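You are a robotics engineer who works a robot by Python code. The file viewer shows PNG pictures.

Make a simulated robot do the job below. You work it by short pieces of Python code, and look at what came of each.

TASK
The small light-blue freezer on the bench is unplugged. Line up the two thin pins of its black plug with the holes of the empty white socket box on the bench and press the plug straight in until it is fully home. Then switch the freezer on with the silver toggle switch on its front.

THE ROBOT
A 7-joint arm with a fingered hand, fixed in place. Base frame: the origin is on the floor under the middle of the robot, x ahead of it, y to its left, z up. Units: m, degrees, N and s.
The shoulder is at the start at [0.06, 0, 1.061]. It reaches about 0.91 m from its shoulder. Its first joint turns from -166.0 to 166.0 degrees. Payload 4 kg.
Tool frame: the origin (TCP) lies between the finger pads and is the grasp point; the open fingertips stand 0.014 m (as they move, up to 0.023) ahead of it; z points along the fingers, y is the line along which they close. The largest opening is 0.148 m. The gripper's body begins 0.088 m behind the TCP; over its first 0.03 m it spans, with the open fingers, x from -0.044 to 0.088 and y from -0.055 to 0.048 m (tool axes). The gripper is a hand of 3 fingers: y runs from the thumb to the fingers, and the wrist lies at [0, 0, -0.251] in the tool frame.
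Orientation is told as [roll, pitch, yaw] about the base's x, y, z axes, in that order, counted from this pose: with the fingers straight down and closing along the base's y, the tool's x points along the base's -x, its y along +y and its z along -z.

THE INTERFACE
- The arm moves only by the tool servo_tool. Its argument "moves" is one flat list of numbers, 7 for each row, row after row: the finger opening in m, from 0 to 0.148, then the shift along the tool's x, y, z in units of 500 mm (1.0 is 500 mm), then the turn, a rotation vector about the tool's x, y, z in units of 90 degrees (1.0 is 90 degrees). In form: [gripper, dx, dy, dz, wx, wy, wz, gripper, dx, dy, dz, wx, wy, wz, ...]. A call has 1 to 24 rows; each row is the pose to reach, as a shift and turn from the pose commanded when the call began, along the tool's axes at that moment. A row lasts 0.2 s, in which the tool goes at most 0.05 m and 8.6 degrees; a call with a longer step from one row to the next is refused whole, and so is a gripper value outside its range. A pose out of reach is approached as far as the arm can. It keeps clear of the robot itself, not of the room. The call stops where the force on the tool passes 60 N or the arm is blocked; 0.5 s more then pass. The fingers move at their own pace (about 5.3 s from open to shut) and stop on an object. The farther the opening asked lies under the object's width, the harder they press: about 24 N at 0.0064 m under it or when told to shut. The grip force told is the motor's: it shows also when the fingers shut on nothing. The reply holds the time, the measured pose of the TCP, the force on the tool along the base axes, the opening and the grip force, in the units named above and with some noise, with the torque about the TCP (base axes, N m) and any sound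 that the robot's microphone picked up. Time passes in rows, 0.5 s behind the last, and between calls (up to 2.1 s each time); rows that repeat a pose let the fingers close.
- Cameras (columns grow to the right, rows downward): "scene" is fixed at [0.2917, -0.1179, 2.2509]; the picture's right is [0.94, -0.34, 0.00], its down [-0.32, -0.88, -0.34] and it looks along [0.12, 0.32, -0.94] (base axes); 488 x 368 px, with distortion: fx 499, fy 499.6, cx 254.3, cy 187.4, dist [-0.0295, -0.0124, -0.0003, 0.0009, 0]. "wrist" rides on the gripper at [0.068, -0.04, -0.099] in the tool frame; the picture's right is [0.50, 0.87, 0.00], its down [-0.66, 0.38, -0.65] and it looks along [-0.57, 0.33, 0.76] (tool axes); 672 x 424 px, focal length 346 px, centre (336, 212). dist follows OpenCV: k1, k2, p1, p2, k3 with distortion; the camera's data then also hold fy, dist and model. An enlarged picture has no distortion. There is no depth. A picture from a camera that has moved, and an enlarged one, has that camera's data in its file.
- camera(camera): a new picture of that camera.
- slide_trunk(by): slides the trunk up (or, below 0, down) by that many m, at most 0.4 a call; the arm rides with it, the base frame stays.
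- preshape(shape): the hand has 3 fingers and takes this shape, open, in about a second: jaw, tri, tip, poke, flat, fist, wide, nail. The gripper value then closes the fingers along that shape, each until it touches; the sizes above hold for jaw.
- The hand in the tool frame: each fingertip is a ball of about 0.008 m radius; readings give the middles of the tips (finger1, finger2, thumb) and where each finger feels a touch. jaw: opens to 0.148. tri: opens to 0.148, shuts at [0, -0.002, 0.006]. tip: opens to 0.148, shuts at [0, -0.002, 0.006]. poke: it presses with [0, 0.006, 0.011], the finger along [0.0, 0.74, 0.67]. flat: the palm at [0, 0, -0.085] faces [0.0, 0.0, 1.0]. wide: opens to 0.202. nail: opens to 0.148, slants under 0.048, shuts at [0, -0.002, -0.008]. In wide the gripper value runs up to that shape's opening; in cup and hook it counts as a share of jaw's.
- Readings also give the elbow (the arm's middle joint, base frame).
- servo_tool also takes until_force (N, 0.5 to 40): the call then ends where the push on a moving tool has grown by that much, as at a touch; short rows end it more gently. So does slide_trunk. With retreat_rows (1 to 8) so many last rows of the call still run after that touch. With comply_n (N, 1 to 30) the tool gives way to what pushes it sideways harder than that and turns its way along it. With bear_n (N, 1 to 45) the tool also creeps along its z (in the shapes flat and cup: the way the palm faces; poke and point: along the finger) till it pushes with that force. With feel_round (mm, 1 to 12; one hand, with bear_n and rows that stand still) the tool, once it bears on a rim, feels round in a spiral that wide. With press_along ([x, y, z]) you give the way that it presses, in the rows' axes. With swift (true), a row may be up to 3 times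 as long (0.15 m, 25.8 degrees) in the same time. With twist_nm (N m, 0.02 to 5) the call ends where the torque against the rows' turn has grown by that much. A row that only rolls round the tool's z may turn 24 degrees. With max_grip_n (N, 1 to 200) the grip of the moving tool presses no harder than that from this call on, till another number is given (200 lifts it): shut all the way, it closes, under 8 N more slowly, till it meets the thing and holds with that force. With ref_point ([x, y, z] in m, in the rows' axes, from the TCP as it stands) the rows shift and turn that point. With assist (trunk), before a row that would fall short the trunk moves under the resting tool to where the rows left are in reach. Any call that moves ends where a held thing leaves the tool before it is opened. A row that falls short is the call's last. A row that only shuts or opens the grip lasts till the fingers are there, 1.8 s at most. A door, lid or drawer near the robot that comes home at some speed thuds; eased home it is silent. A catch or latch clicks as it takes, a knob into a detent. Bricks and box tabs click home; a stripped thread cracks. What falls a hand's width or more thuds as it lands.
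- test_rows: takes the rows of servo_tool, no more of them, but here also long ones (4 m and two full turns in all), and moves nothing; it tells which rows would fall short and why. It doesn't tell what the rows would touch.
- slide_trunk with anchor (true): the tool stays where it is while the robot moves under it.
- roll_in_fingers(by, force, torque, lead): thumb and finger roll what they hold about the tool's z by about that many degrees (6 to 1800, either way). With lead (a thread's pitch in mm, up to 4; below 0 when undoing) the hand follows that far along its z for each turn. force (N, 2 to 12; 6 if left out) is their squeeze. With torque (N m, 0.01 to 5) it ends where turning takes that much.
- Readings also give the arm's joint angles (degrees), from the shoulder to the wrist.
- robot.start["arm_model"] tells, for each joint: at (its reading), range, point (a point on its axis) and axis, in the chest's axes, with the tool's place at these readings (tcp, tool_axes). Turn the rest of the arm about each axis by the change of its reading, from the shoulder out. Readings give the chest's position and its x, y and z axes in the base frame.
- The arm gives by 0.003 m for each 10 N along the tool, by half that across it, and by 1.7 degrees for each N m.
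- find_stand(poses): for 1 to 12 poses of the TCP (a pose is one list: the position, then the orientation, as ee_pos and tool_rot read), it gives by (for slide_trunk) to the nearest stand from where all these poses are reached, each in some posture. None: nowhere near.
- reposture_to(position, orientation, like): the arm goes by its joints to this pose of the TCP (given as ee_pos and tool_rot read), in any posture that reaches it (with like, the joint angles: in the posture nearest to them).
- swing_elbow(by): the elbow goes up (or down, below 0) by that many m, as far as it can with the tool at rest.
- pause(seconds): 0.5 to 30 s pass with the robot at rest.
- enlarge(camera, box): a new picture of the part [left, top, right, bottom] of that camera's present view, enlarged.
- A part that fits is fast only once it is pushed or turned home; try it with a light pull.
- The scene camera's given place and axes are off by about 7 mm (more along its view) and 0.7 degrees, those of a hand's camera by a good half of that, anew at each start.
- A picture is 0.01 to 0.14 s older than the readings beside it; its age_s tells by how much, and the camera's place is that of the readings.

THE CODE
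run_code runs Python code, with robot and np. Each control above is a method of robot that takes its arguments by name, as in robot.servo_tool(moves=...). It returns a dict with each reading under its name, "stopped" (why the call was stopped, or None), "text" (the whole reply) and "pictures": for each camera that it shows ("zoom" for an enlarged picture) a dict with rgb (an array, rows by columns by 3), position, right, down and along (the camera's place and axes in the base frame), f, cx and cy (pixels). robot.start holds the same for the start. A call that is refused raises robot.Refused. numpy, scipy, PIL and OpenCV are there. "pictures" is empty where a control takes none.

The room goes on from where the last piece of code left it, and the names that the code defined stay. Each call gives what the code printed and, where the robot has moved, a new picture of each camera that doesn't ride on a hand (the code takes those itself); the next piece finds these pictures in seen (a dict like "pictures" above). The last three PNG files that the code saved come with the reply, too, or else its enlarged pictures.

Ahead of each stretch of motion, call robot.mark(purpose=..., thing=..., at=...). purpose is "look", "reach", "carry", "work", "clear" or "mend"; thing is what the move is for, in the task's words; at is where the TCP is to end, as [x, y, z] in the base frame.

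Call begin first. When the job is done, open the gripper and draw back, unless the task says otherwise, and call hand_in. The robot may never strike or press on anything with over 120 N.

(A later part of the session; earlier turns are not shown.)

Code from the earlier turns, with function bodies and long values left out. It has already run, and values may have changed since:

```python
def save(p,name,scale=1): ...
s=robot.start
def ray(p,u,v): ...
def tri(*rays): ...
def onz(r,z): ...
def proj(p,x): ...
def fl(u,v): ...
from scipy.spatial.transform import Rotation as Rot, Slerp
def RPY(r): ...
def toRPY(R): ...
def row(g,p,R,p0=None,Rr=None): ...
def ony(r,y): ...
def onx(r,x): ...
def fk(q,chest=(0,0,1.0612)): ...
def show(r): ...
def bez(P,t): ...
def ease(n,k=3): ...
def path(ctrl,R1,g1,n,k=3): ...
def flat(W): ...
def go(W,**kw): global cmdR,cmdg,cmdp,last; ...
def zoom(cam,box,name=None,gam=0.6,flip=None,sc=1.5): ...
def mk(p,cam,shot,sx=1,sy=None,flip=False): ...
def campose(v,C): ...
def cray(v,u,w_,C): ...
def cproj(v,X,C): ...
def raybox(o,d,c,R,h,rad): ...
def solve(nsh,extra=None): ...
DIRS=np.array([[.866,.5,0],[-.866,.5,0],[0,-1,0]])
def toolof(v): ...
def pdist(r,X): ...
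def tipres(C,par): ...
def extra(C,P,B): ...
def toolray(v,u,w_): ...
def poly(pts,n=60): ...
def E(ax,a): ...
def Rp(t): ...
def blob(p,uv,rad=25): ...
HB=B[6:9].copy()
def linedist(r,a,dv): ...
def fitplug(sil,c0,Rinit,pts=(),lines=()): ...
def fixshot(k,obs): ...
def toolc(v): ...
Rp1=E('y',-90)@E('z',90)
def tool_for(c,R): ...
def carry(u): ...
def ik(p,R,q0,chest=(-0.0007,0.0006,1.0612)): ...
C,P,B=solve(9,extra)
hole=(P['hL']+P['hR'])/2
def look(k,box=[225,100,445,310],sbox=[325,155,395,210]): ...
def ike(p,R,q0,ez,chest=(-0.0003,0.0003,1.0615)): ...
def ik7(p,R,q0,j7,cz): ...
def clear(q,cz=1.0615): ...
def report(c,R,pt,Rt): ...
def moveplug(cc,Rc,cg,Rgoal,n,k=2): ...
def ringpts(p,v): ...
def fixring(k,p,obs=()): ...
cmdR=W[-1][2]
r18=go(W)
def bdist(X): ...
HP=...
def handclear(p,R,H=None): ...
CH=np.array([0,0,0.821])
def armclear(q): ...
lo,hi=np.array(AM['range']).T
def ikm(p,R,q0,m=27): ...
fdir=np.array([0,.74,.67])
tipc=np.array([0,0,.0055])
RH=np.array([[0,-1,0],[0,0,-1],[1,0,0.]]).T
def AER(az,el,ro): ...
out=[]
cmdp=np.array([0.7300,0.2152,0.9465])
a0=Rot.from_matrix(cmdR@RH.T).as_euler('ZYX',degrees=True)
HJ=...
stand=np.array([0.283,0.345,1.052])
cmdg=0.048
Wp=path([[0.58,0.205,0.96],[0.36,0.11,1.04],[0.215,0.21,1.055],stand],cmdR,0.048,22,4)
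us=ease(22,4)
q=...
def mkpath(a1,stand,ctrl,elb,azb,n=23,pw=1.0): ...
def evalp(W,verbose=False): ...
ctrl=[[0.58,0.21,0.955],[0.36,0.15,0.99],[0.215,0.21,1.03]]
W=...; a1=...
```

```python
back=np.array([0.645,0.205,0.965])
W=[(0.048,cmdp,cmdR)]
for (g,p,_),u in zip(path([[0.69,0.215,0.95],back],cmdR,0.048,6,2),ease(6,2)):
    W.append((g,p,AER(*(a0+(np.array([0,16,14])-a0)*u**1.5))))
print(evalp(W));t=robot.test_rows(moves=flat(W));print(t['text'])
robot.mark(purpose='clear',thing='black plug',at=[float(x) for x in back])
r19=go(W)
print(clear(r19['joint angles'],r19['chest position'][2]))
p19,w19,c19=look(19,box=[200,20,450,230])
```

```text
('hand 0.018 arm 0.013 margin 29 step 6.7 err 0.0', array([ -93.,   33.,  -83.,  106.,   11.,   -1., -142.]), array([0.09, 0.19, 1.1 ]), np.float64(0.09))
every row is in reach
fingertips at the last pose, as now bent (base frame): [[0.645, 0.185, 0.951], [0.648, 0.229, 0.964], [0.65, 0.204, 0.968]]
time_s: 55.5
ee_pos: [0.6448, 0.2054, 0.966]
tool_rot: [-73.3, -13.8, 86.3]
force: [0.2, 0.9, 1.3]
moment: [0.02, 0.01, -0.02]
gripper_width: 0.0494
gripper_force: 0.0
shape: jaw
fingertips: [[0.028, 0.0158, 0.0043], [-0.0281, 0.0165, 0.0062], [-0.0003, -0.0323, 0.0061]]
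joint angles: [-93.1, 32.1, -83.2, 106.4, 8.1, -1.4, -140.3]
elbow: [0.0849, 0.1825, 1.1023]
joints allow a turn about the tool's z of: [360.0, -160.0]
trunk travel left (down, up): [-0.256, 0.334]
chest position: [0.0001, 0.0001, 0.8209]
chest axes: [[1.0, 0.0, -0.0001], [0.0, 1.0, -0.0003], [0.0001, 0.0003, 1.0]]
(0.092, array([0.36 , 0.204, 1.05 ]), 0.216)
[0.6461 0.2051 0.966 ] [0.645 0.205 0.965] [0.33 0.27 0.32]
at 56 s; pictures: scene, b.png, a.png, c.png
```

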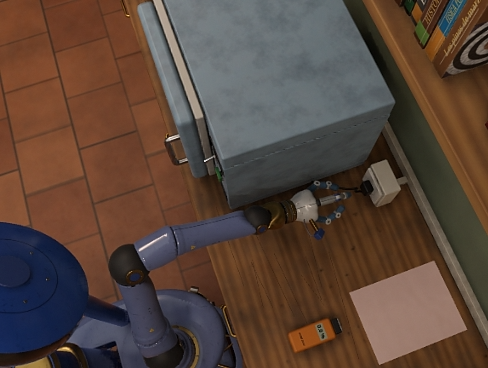

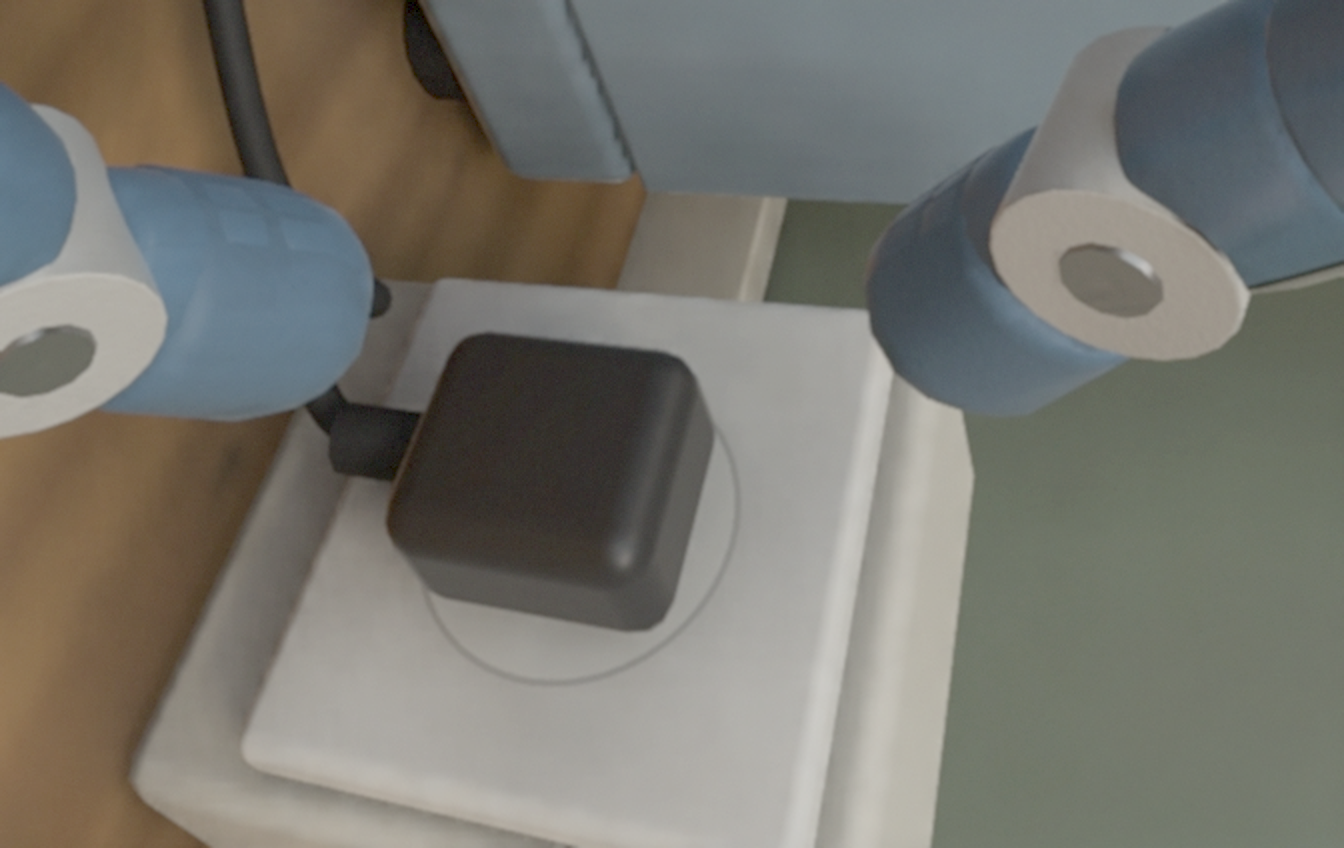

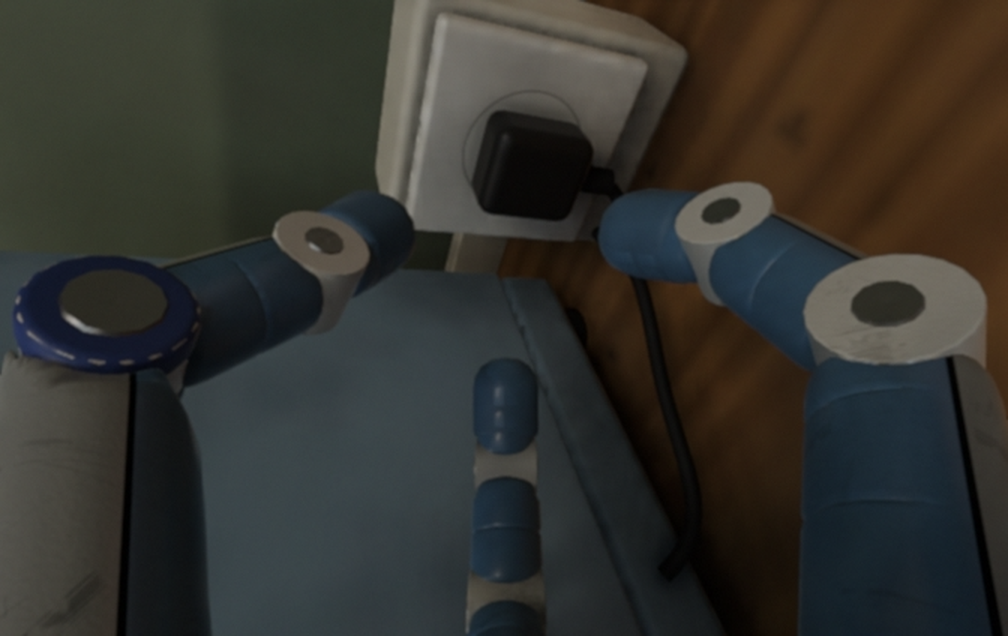

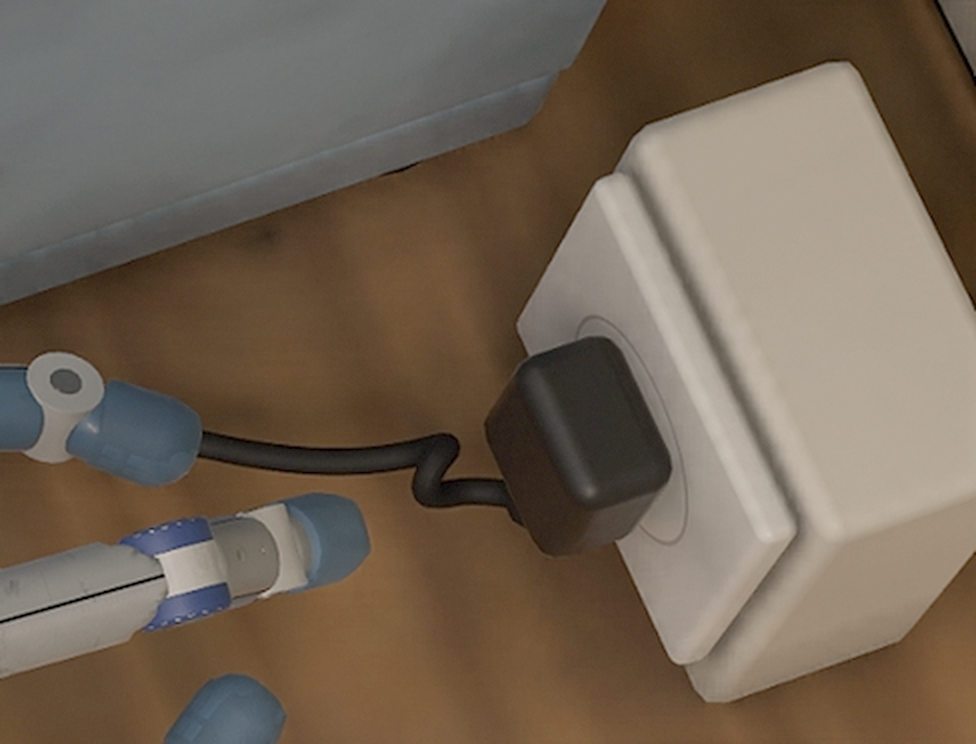

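```python
fixring(19,p19)
sil={'p19':[(387,520),(395,480),(420,422),(450,352),(475,334),(500,333),(590,343),(665,353),(690,370),(714,430),(700,500),(680,580),(665,618),(640,631),(600,627),(520,611),(440,595),(422,582),(400,550)],
 'c19':[(530,358),(560,346),(595,336),(618,348),(645,402),(669,455),(668,482),(645,513),(622,539),(590,549),(555,555),(536,545),(510,490),(486,430),(490,410),(510,380)]}
cc,Rc=fitplug(sil,hole+[-.012,0,0],Rp1);print('gap',hole[0]-cc[0]-HB[2],cc-hole)
r18=r19;a0=np.array([0,16,14.])
def resample(fn,dp=0.036,da=7.6,k=2,nmax=24):
    ts=np.linspace(0,1,300);S=[fn(t) for t in ts]
    m=np.r_[0,np.cumsum([np.hypot(np.linalg.norm(b[0]-a[0])/dp*.8,np.degrees(Rot.from_matrix(b[1]@a[1].T).magnitude())/da) for a,b in zip(S[:-1],S[1:])])]
    n=min(nmax,int(np.ceil(m[-1]+k)));return [(cmdg,)+tuple(fn(np.interp(u*m[-1],m,ts))) for u in ease(n,k)]
stand=np.array([0.288,0.35,1.05]);cands={}
for elc in ((60,60),(75,65),(85,75)):
  for zc_ in (1.0,1.08):
    for roc in ((30,70),(60,100)):
        fn=lambda t:(bez([cmdp,[0.48,0.19,0.98],[0.33,0.15,zc_],[0.215,0.22,zc_+0.01],stand],t),AER(*bez([a0,[0,elc[0],roc[0]],[-10,elc[1],roc[1]],[24,27,111]],t)))
        W=resample(fn);cands[(elc,zc_,roc)]=W
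        print(elc,zc_,roc,len(W),*evalp(W),robot.test_rows(moves=flat(W))['text'].split('\n')[0][:110])
```

```text
shot 19 18 1.1 [-0.5  0.1  0.1] [0.01 0.01 0.01]
cost 7.1 c [0.7372 0.2141 0.9272] drot [ 0.2  0.4 -0.6] sd [0.1 0.1 0.1] [0.5 0.6 0.8]
gap -0.00018022575170791727 [-0.0120821  -0.00000789  0.00067142]
(60, 60) 1.0 (30, 70) 21 hand 0.026 arm 0.057 margin 3 step 6.2 err 0.0 [-146.   67. -139.  112.   58.   58.  -83.] [-0.17  0.19  0.98] -0.18 every row is in reach
(60, 60) 1.0 (60, 100) 21 hand 0.024 arm 0.057 margin 3 step 6.3 err 0.0 [-146.   67. -139.  112.   58.   58.  -83.] [-0.17  0.19  0.98] -0.18 every row is in reach
(60, 60) 1.08 (30, 70) 21 hand 0.026 arm 0.057 margin 2 step 6.3 err 0.0 [-146.   67. -139.  112.   58.   58.  -83.] [-0.17  0.19  0.98] -0.17 every row is in reach
(60, 60) 1.08 (60, 100) 22 hand 0.024 arm 0.057 margin 2 step 6.0 err 0.0 [-146.   66. -139.  112.   58.   58.  -83.] [-0.17  0.18  0.98] -0.17 every row is in reach
(75, 65) 1.0 (30, 70) 22 hand 0.025 arm 0.057 margin 4 step 6.3 err 0.0 [-146.   67. -139.  112.   58.   58.  -83.] [-0.17  0.19  0.98] -0.17 every row is in reach
(75, 65) 1.0 (60, 100) 22 hand 0.024 arm 0.057 margin 4 step 6.5 err 0.0 [-146.   67. -139.  112.   58.   58.  -83.] [-0.17  0.19  0.98] -0.18 every row is in reach
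(75, 65) 1.08 (30, 70) 22 hand 0.025 arm 0.057 margin 3 step 6.4 err 0.0 [-146.   67. -139.  112.   58.   58.  -83.] [-0.17  0.19  0.98] -0.17 every row is in reach
(75, 65) 1.08 (60, 100) 23 hand 0.024 arm 0.057 margin 3 step 6.3 err 0.0 [-146.   66. -139.  112.   58.   58.  -83.] [-0.17  0.18  0.98] -0.17 every row is in reach
(85, 75) 1.0 (30, 70) 23 hand 0.025 arm 0.057 margin 5 step 6.5 err 0.0 [-146.   67. -139.  112.   58.   58.  -83.] [-0.17  0.19  0.98] -0.17 every row is in reach
(85, 75) 1.0 (60, 100) 24 hand 0.023 arm 0.057 margin 5 step 6.4 err 0.0 [-146.   67. -139.  112.   58.   58.  -83.] [-0.17  0.19  0.98] -0.17 every row is in reach
(85, 75) 1.08 (30, 70) 23 hand 0.025 arm 0.057 margin 5 step 6.6 err 0.0 [-146.   67. -139.  112.   58.   58.  -83.] [-0.17  0.19  0.98] -0.17 every row is in reach
(85, 75) 1.08 (60, 100) 24 hand 0.023 arm 0.057 margin 5 step 6.5 err 0.0 [-146.   66. -139.  112.   58.   58.  -83.] [-0.17  0.18  0.98] -0.17 every row is in reach
at 56 s; pictures: scene
```

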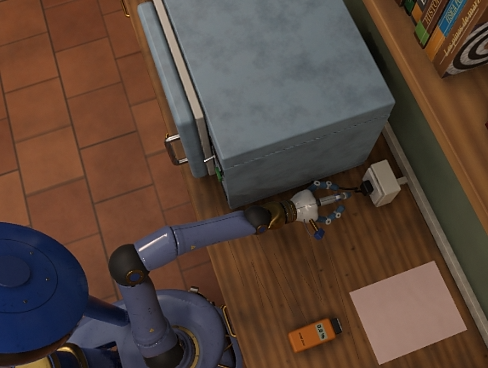

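```python
W=cands[((60,60),1.08,(30,70))]
print(evalp(W,True))
Rk=W[-1][2]
ext=[(cmdg,np.array(p)-Rk@tipc,Rk) for p in([0.333,0.384,1.052],[0.333,0.384,1.095],[0.28,0.33,1.085])]
print(robot.test_rows(moves=flat(W+ext))['text'])
zoom('scene',[0,120,260,368],'a.png',0.8,sc=2)
print(proj(s['pictures']['scene'],[-0.18,0.19,0.98]),proj(s['pictures']['scene'],[-0.18,0.19,0.0]),proj(s['pictures']['scene'],[-0.1,0.3,1.0]))
```

```text
[0.634 0.204 0.966] 0.022 0.057 [ -96.   31.  -86.  107.    8.    2. -140.] [0.08 0.18 1.11] 2.3
[0.613 0.202 0.969] 0.024 0.059 [-102.   29.  -91.  107.    8.    8. -140.] [0.06 0.17 1.12] 4.5
[0.585 0.199 0.974] 0.026 0.062 [-111.   27.  -98.  107.    8.   16. -140.] [0.04 0.15 1.12] 5.5
[0.557 0.195 0.981] 0.029 0.065 [-119.   26. -106.  107.    9.   24. -139.] [0.02 0.14 1.13] 5.4
[0.528 0.192 0.989] 0.032 0.071 [-126.   27. -113.  106.   11.   32. -138.] [0.01 0.13 1.13] 5.3
[0.5   0.189 0.998] 0.034 0.08 [-131.   29. -119.  105.   14.   40. -137.] [-0.01  0.13  1.13] 5.2
[0.471 0.187 1.007] 0.036 0.091 [-134.   31. -124.  104.   17.   48. -136.] [-0.03  0.13  1.12] 5.2
[0.443 0.186 1.017] 0.038 0.103 [-136.   35. -129.  103.   20.   55. -134.] [-0.04  0.14  1.11] 5.2
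[0.415 0.186 1.027] 0.038 0.117 [-137.   37. -132.  102.   23.   62. -131.] [-0.06  0.15  1.1 ] 5.2
[0.387 0.188 1.037] 0.038 0.133 [-138.   41. -136.  100.   25.   68. -128.] [-0.07  0.15  1.09] 5.3
[0.36  0.192 1.047] 0.037 0.151 [-139.   43. -139.   99.   26.   73. -123.] [-0.08  0.16  1.08] 5.4
[0.335 0.199 1.055] 0.041 0.169 [-140.   46. -141.   99.   28.   78. -118.] [-0.1   0.16  1.07] 5.6
[0.312 0.21  1.062] 0.051 0.189 [-141.   49. -143.   98.   29.   80. -112.] [-0.11  0.16  1.06] 5.8
[0.293 0.223 1.067] 0.055 0.208 [-143.   52. -144.   98.   31.   82. -105.] [-0.12  0.17  1.05] 6.0
[0.279 0.241 1.069] 0.056 0.225 [-144.   55. -145.   99.   33.   81.  -98.] [-0.14  0.17  1.04] 6.2
[0.27  0.261 1.069] 0.055 0.239 [-146.   57. -145.  100.   35.   79.  -92.] [-0.15  0.17  1.03] 6.3
[0.268 0.282 1.067] 0.051 0.24 [-146.   60. -144.  102.   39.   75.  -87.] [-0.16  0.17  1.01] 6.3
[0.27  0.304 1.062] 0.048 0.233 [-147.   63. -143.  105.   43.   70.  -84.] [-0.17  0.17  1.  ] 6.2
[0.276 0.325 1.057] 0.043 0.223 [-147.   65. -141.  108.   49.   65.  -82.] [-0.17  0.18  0.99] 6.1
[0.284 0.342 1.052] 0.036 0.214 [-147.   66. -140.  111.   55.   60.  -82.] [-0.17  0.18  0.98] 4.9
[0.288 0.35  1.05 ] 0.033 0.209 [-146.   67. -139.  112.   58.   58.  -83.] [-0.17  0.19  0.98] 2.4
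('hand 0.026 arm 0.057 margin 2 step 6.3 err 0.0', array([-146.,   67., -139.,  112.,   58.,   58.,  -83.]), array([-0.17,  0.19,  0.98]), np.float64(-0.17))
every row is in reach
fingertips at the last pose, as now bent (base frame): [[0.261, 0.348, 1.069], [0.292, 0.339, 1.115], [0.288, 0.3, 1.076]]
[ 33.64451522 313.48368912] [127.71247656 337.47667514] [ 53.28037515 259.76100967]
at 56 s; pictures: scene, a.png
```

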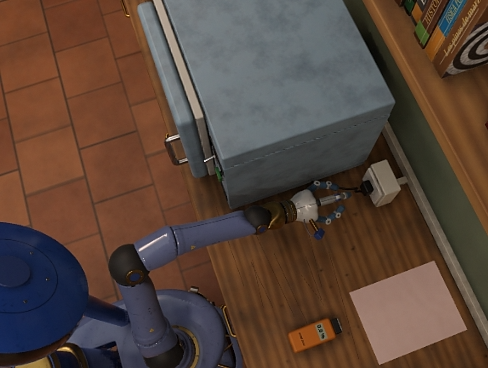

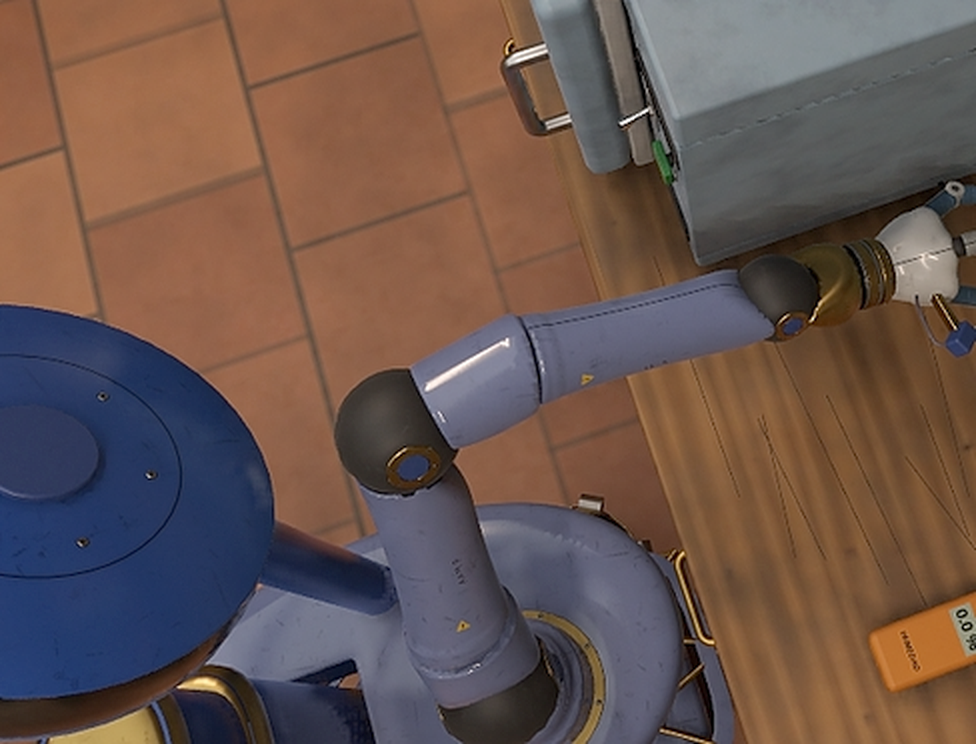

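```python
stand=np.array([0.278,0.338,1.05])
fn=lambda t:(bez([cmdp,[0.48,0.185,0.98],[0.33,0.15,1.08],[0.215,0.22,1.09],stand],t),AER(*bez([a0,[0,65,30],[-10,62,70],[24,27,111]],t)))
W=resample(fn)
t=robot.test_rows(moves=flat(W+ext[:24-len(W)]));print(len(W),t['text'])
if 'every row' in t['text']:
    robot.mark(purpose='reach',thing='silver toggle switch',at=[float(x) for x in stand])
    r20=go(W)
    if not r20['stopped']:
        r20=robot.preshape(shape='poke');print(r20['text'])
    p20,w20,c20=look(20,box=[200,20,500,270],sbox=[140,120,250,205])
```

```text
21 every row is in reach
fingertips at the last pose, as now bent (base frame): [[0.261, 0.348, 1.069], [0.292, 0.339, 1.115], [0.288, 0.3, 1.076]]
time_s: 61.5
ee_pos: [0.278, 0.3379, 1.0509]
tool_rot: [35.4, -56.1, -16.5]
force: [0.1, 0.5, 0.9]
moment: [-0.02, 0.0, 0.0]
gripper_width: 0.0494
gripper_force: 0.1
shape: jaw
fingertips: [[0.028, 0.0158, 0.0043], [-0.0281, 0.0165, 0.0062], [-0.0003, -0.0323, 0.0061]]
joint angles: [-94.6, -19.6, -5.6, 113.4, -64.0, 66.5, 13.1]
elbow: [0.0724, -0.0797, 1.1508]
joints allow a turn about the tool's z of: [160.0, -190.0]
trunk travel left (down, up): [-0.256, 0.334]
chest position: [-0.0, -0.0, 0.8214]
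chest axes: [[1.0, 0.0, 0.0], [0.0, 1.0, -0.0001], [0.0, 0.0001, 1.0]]
time_s: 63.0
ee_pos: [0.2779, 0.3382, 1.0506]
tool_rot: [35.3, -56.2, -16.3]
force: [0.4, 0.1, 0.2]
moment: [-0.01, -0.02, -0.01]
gripper_width: 0.0
gripper_force: 0.0
shape: poke
fingertips: [[0.0149, 0.0094, -0.0302], [-0.0151, 0.008, -0.0283], [0.0008, 0.0036, 0.0044]]
joint angles: [-94.6, -19.6, -5.6, 113.4, -64.0, 66.5, 13.1]
elbow: [0.0724, -0.0797, 1.1508]
trunk travel left (down, up): [-0.256, 0.334]
chest position: [-0.0, -0.0, 0.8214]
chest axes: [[1.0, 0.0, 0.0], [0.0, 1.0, -0.0001], [0.0, 0.0001, 1.0]]
[0.2786 0.3379 1.0511] [0.278 0.338 1.05 ] [ 0.1   0.11 -0.06]
at 63 s; pictures: scene, b.png, a.png, c.png
```

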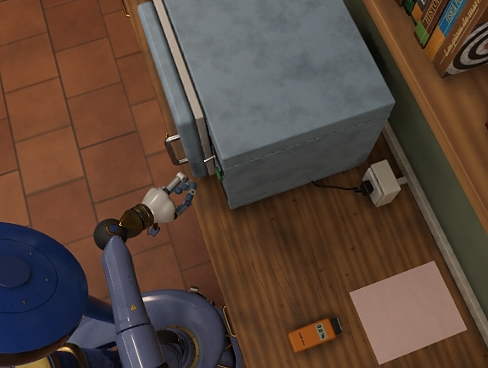

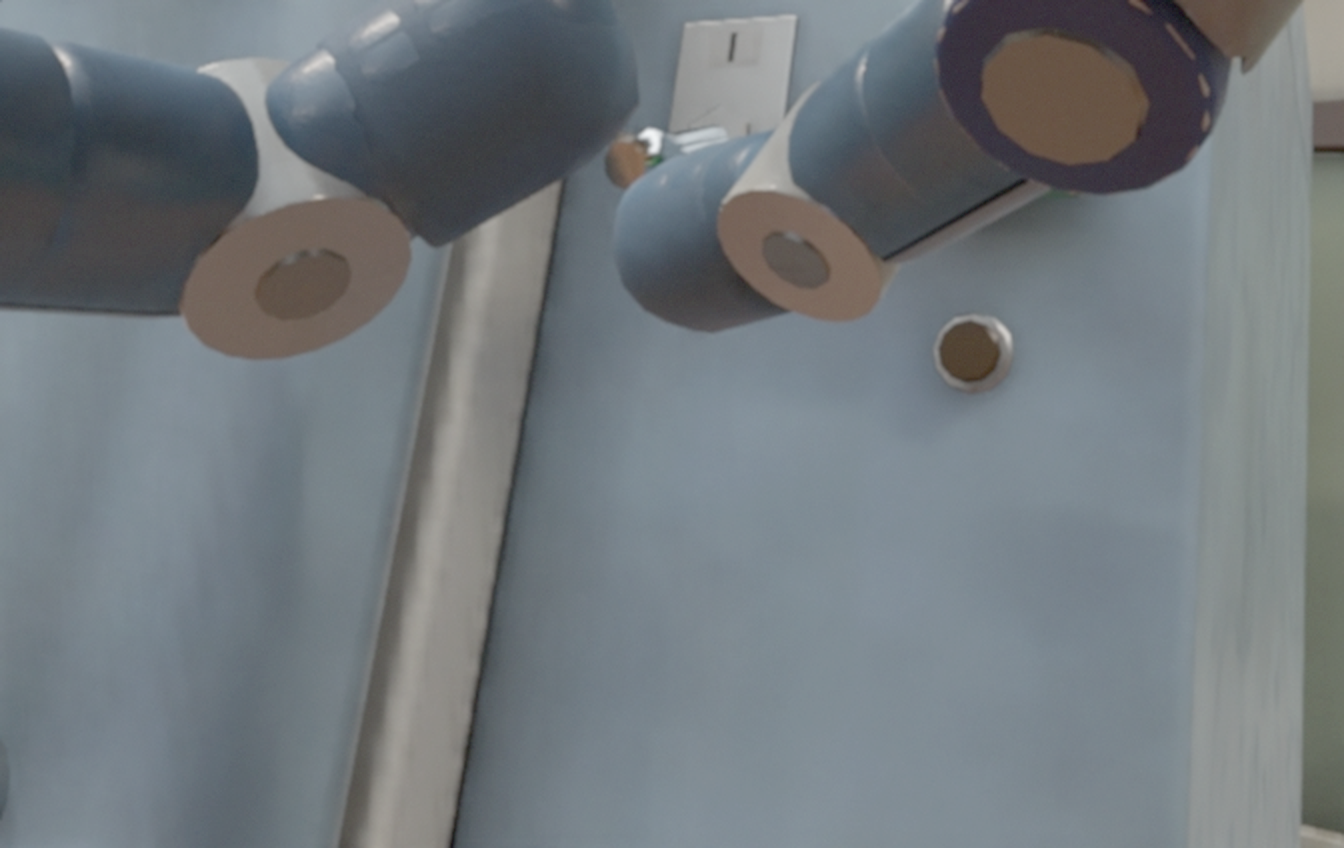

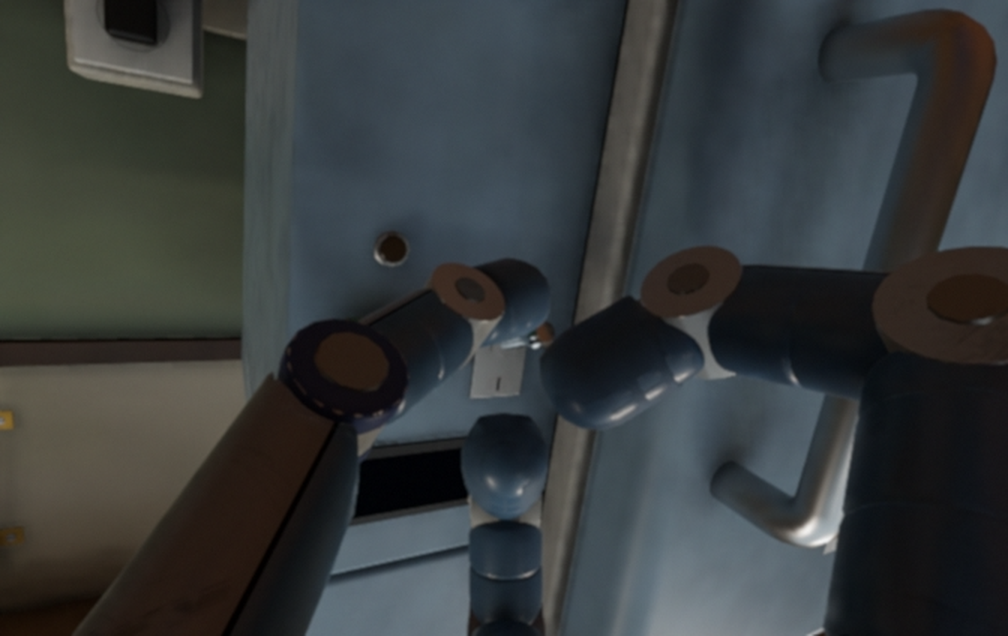

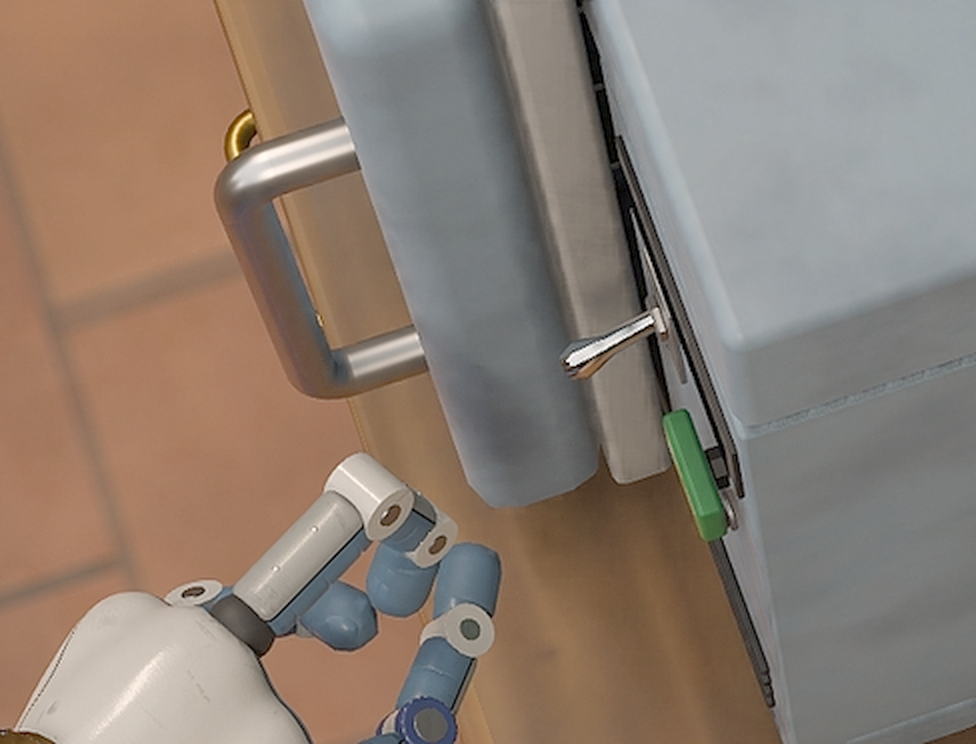

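```python
print(cproj('p20',[0.3275,0.3832,1.074],C),tri(cray('tg',337,366,C),cray('za',193,283,C),cray('p20',626,162,C)))
tipc=np.array([0.0003,0.003,0.005])
HP2=np.array([list(tipc)+[.0095],[0,-.016,-.013,.012],[0,-.036,-.042,.014]]+[list(d*r_+[0,0,z])+[rad] for d in DIRS[:2] for r_,z,rad in((.042,-.023,.014),(.065,-.052,.016))]+list(HP[7:9]))
for z in (1.054,1.07,1.087):
    p=np.array([0.334,0.3855,z])-cmdR@tipc;X=p+HP2[:,:3]@cmdR.T
    print(z,((bdist(X)-HP2[:,3])*1000).round(0))
under=np.array([0.334,0.3855,1.054])-cmdR@tipc
W=path([cmdp+[0.03,0.015,0],under],cmdR,0.0,7,2);W=[(0.0,p,R) for g,p,R in W]
robot.mark(purpose='reach',thing='silver toggle switch',at=[float(x) for x in under])
X=under+HP2[:,:3]@cmdR.T
if (bdist(X)-HP2[:,3]).min()>0.005:
    r21=go(W)
    p21,w21,c21=look(21,box=[200,100,500,350],sbox=[160,120,250,195])
```

```text
[624.79578774 149.63336853] (array([0.3281, 0.3834, 1.0727]), [0.0007, 0.0006, 0.0006])
1.054 [ 12.  16.  28.  10.  24.  15.  22.  42. 103.]
1.07 [ 12.  12.  27.  10.  24.  15.  22.  42. 103.]
1.087 [ 12.  12.  27.  10.  24.  15.  22.  42. 103.]
time_s: 65.0
ee_pos: [0.3312, 0.3795, 1.0586]
tool_rot: [35.1, -56.1, -16.4]
force: [0.2, -0.7, -0.3]
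moment: [0.01, 0.03, -0.01]
gripper_width: 0.0
gripper_force: 0.0
shape: poke
fingertips: [[0.0166, 0.0095, -0.0319], [-0.0164, 0.0086, -0.0322], [-0.0005, 0.0, 0.0063]]
joint angles: [-91.4, -11.3, -11.9, 105.0, -62.7, 58.1, 8.0]
elbow: [0.0674, -0.0299, 1.1599]
joints allow a turn about the tool's z of: [160.0, -180.0]
trunk travel left (down, up): [-0.256, 0.334]
chest position: [-0.0001, -0.0001, 0.8214]
chest axes: [[1.0, 0.0, 0.0001], [0.0, 1.0, 0.0], [-0.0001, 0.0, 1.0]]
[0.3309 0.3796 1.0587] [0.3308 0.3809 1.0556] [ 0.06  0.07 -0.14]
at 65 s; pictures: scene, b.png, a.png, c.png
```

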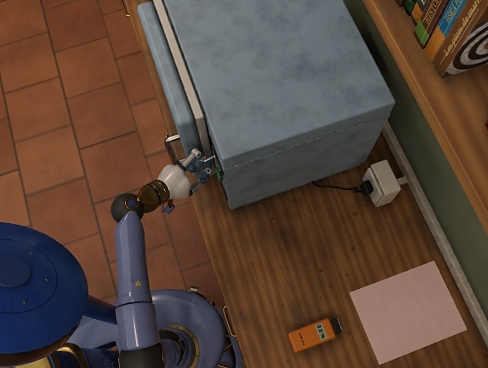

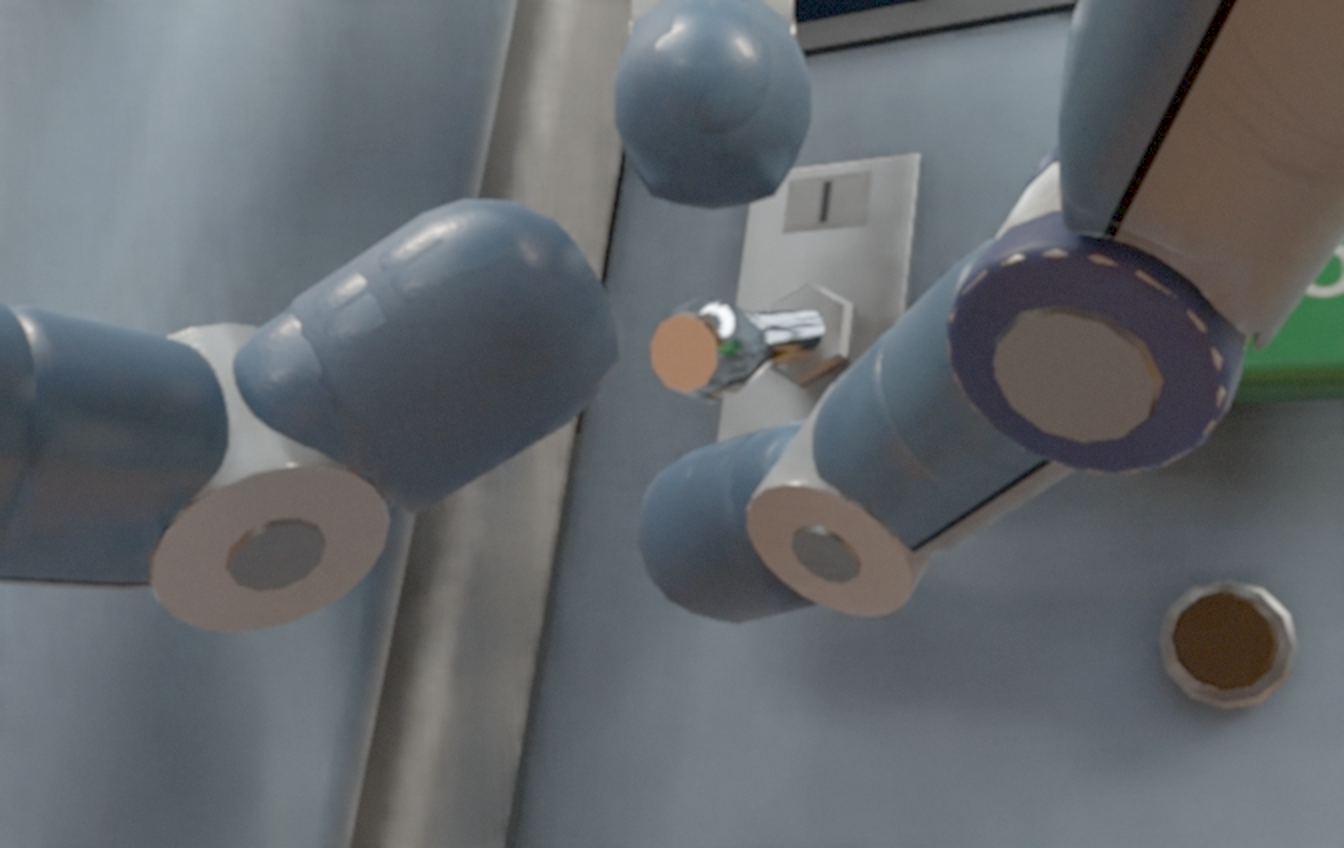

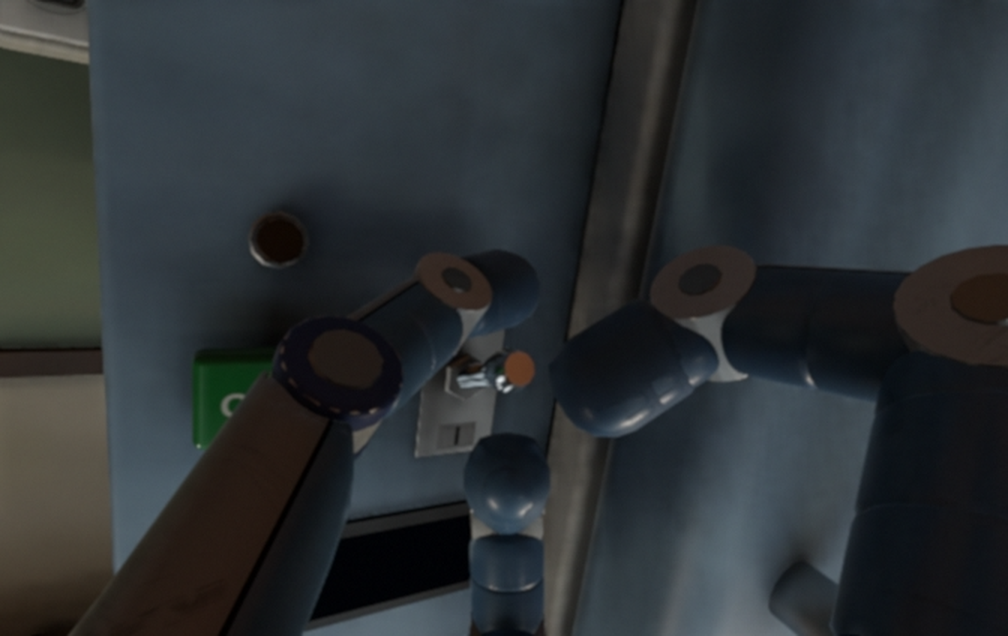

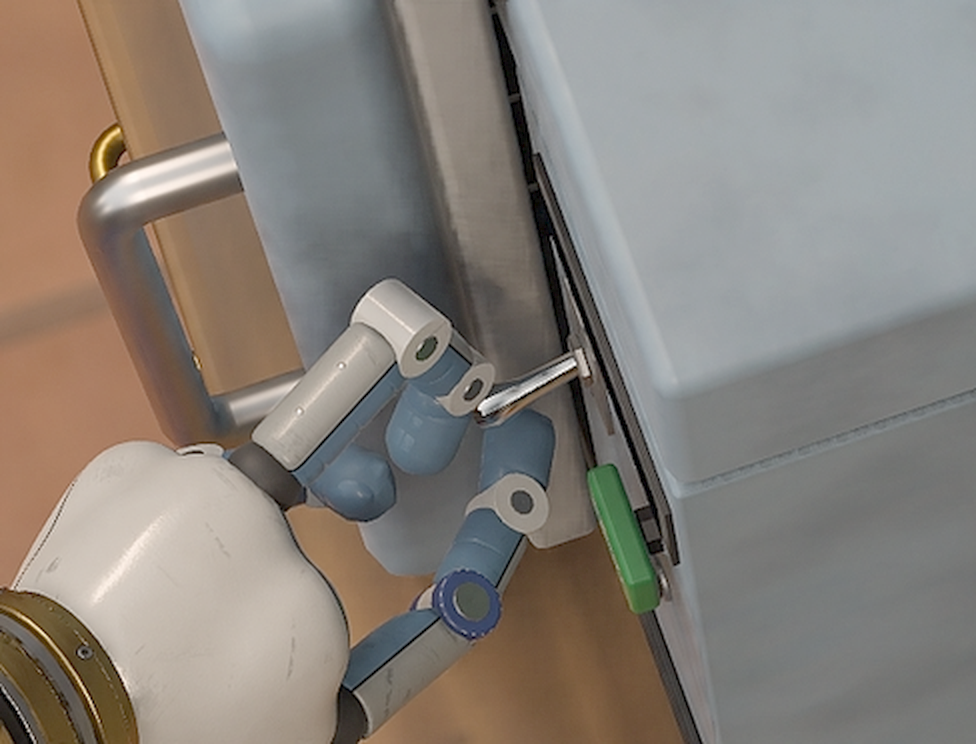

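```python
W=[(0.0,cmdp+[-0.001*min(1,i/2),0.003*min(1,i/2),0.030*u],cmdR) for i,u in enumerate(ease(9,2),1)]
print(robot.test_rows(moves=flat(W))['text'])
robot.mark(purpose='work',thing='silver toggle switch',at=[float(x) for x in W[-1][1]])
r22=go(W,until_force=12)
p22,w22,c22=look(22,box=[150,60,500,350],sbox=[160,120,250,195])
```

```text
every row is in reach
fingertips at the last pose, as now bent (base frame): [[0.293, 0.382, 1.091], [0.31, 0.377, 1.118], [0.335, 0.385, 1.085]]
time_s: 67.8
ee_pos: [0.3286, 0.3828, 1.0861]
tool_rot: [35.0, -56.2, -16.1]
force: [-1.4, 1.9, -4.7]
moment: [-0.05, 0.09, 0.02]
gripper_width: 0.0
gripper_force: 0.1
shape: poke
fingertips: [[0.0166, 0.0095, -0.0319], [-0.0164, 0.0086, -0.0322], [-0.0005, 0.0, 0.0063]]
touch: [-, -, [-0.005, 0.0011, 0.0042]]
joint angles: [-91.3, -10.5, -11.6, 99.3, -59.8, 60.6, 2.9]
elbow: [0.0687, -0.0297, 1.1584]
joints allow a turn about the tool's z of: [170.0, -170.0]
trunk travel left (down, up): [-0.256, 0.334]
chest position: [-0.0, 0.0003, 0.8214]
chest axes: [[1.0, 0.0001, 0.0], [-0.0001, 1.0, -0.0005], [0.0, 0.0005, 1.0]]
heard: click
[0.3289 0.3825 1.0866] [0.3298 0.3839 1.0856] [ 0.04  0.21 -0.01]
at 68 s; pictures: scene, b.png, a.png, c.png
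```

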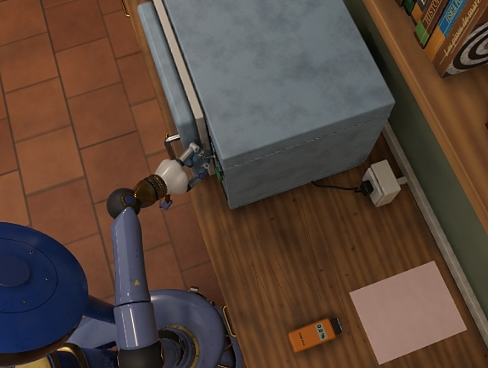

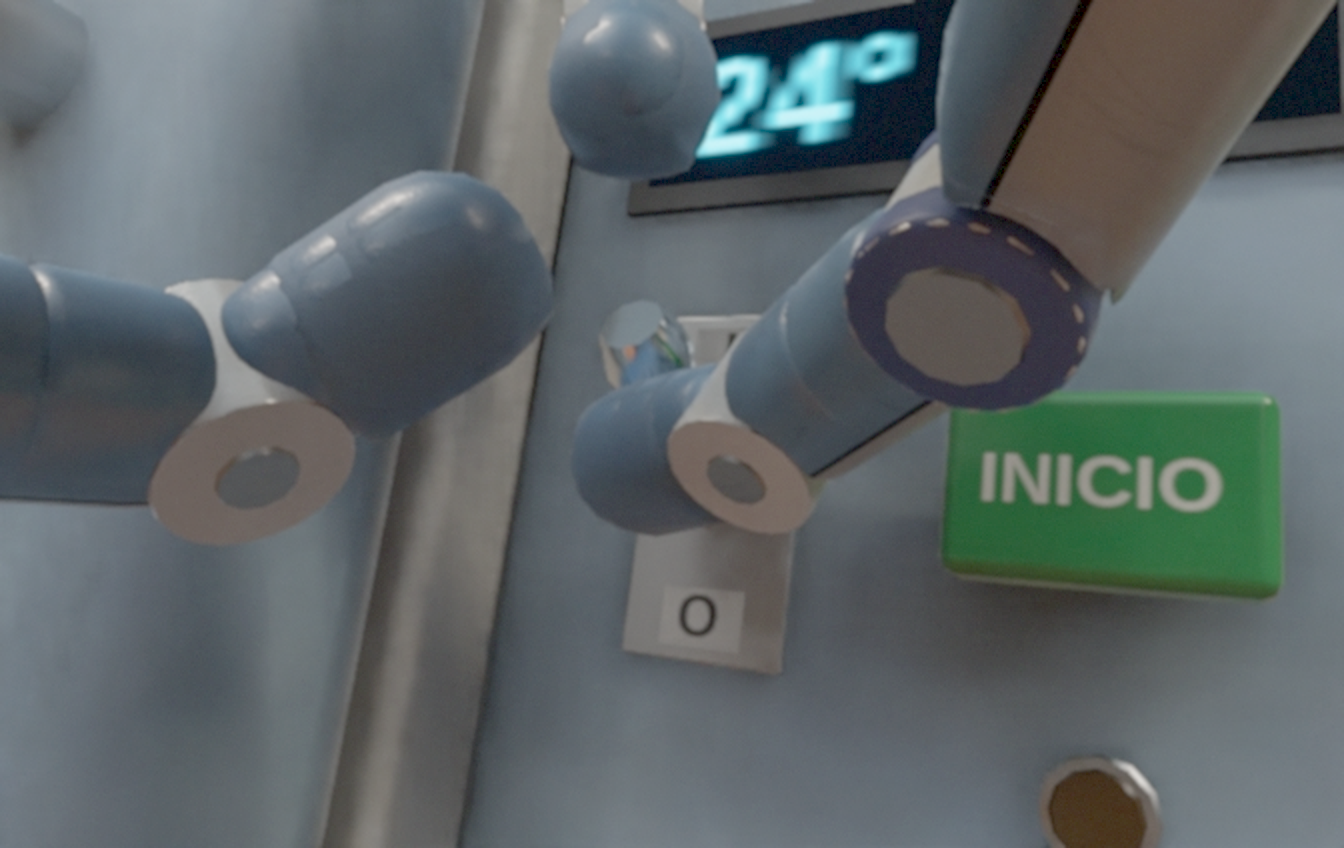

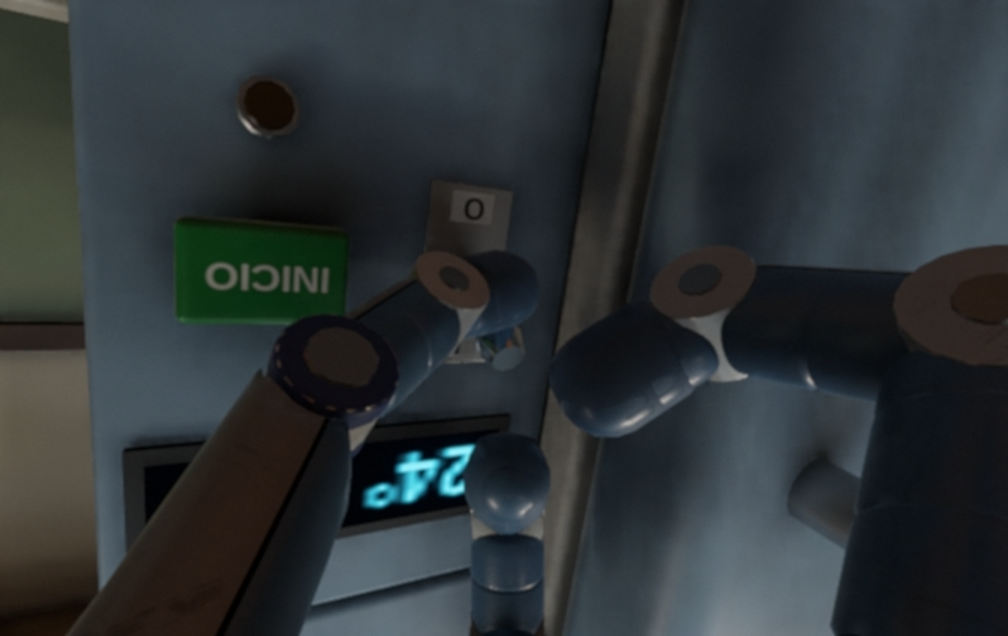

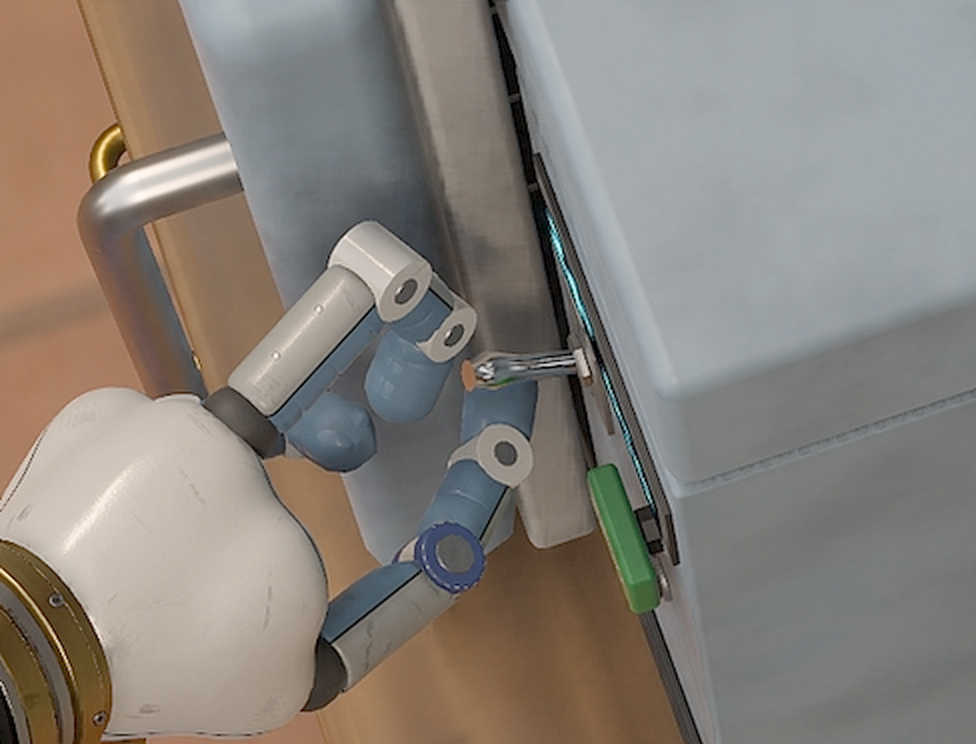

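```python
end=np.array([0.255,0.31,1.075])
W=[(0.0,p,R) for g,p,R in path([cmdp+[-0.012,-0.004,-0.012],cmdp+[-0.045,-0.035,-0.012],end],cmdR,0.0,7,3)]
t=robot.test_rows(moves=flat(W));print(t['text'])
HO=np.array([list(d*.082+[0,0,z])+[.014] for d in DIRS for z in(.006,-.05)]);print(handclear(end,cmdR,HO),min(handclear(p,R,HP2) for g,p,R in W))
if 'every row' in t['text']:
    robot.mark(purpose='clear',thing='silver toggle switch',at=[float(x) for x in end])
    r23=go(W)
    r24=robot.preshape(shape='jaw');print(r24['text'])
    p24,w24,c24=look(24,box=[150,100,520,400])
```

```text
every row is in reach
fingertips at the last pose, as now bent (base frame): [[0.218, 0.308, 1.08], [0.235, 0.303, 1.108], [0.26, 0.311, 1.074]]
0.053744671646894907 0.01054152155600868
time_s: 70.0
ee_pos: [0.2532, 0.3082, 1.0785]
tool_rot: [35.3, -56.2, -16.4]
force: [0.7, 0.3, 0.0]
moment: [0.01, -0.01, -0.02]
gripper_width: 0.0
gripper_force: 0.1
shape: poke
fingertips: [[0.0166, 0.0095, -0.0319], [-0.0164, 0.0086, -0.0322], [-0.0005, 0.0, 0.0063]]
joint angles: [-95.8, -24.1, -2.0, 111.8, -61.7, 73.3, 9.6]
elbow: [0.07, -0.1047, 1.141]
joints allow a turn about the tool's z of: [170.0, -180.0]
trunk travel left (down, up): [-0.256, 0.334]
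chest position: [-0.0, -0.0, 0.8207]
chest axes: [[1.0, 0.0, 0.0], [0.0, 1.0, -0.0001], [0.0, 0.0001, 1.0]]
time_s: 70.9
ee_pos: [0.2531, 0.3084, 1.0781]
tool_rot: [35.3, -56.2, -16.4]
force: [-0.4, 0.4, -1.0]
moment: [-0.01, -0.03, -0.01]
gripper_width: 0.1465
gripper_force: 0.0
shape: jaw
fingertips: [[0.0685, 0.0401, 0.0061], [-0.0701, 0.0395, 0.0064], [-0.0005, -0.0799, 0.0068]]
joint angles: [-95.8, -24.1, -2.0, 111.9, -61.7, 73.3, 9.7]
elbow: [0.07, -0.1047, 1.141]
trunk travel left (down, up): [-0.256, 0.334]
chest position: [-0.0, -0.0, 0.8208]
chest axes: [[1.0, 0.0, 0.0], [0.0, 1.0, -0.0001], [0.0, 0.0001, 1.0]]
[0.2539 0.308  1.0772] [0.255 0.31  1.075] [0.07 0.11 0.02]
at 71 s; pictures: scene, b.png, a.png, c.png
```

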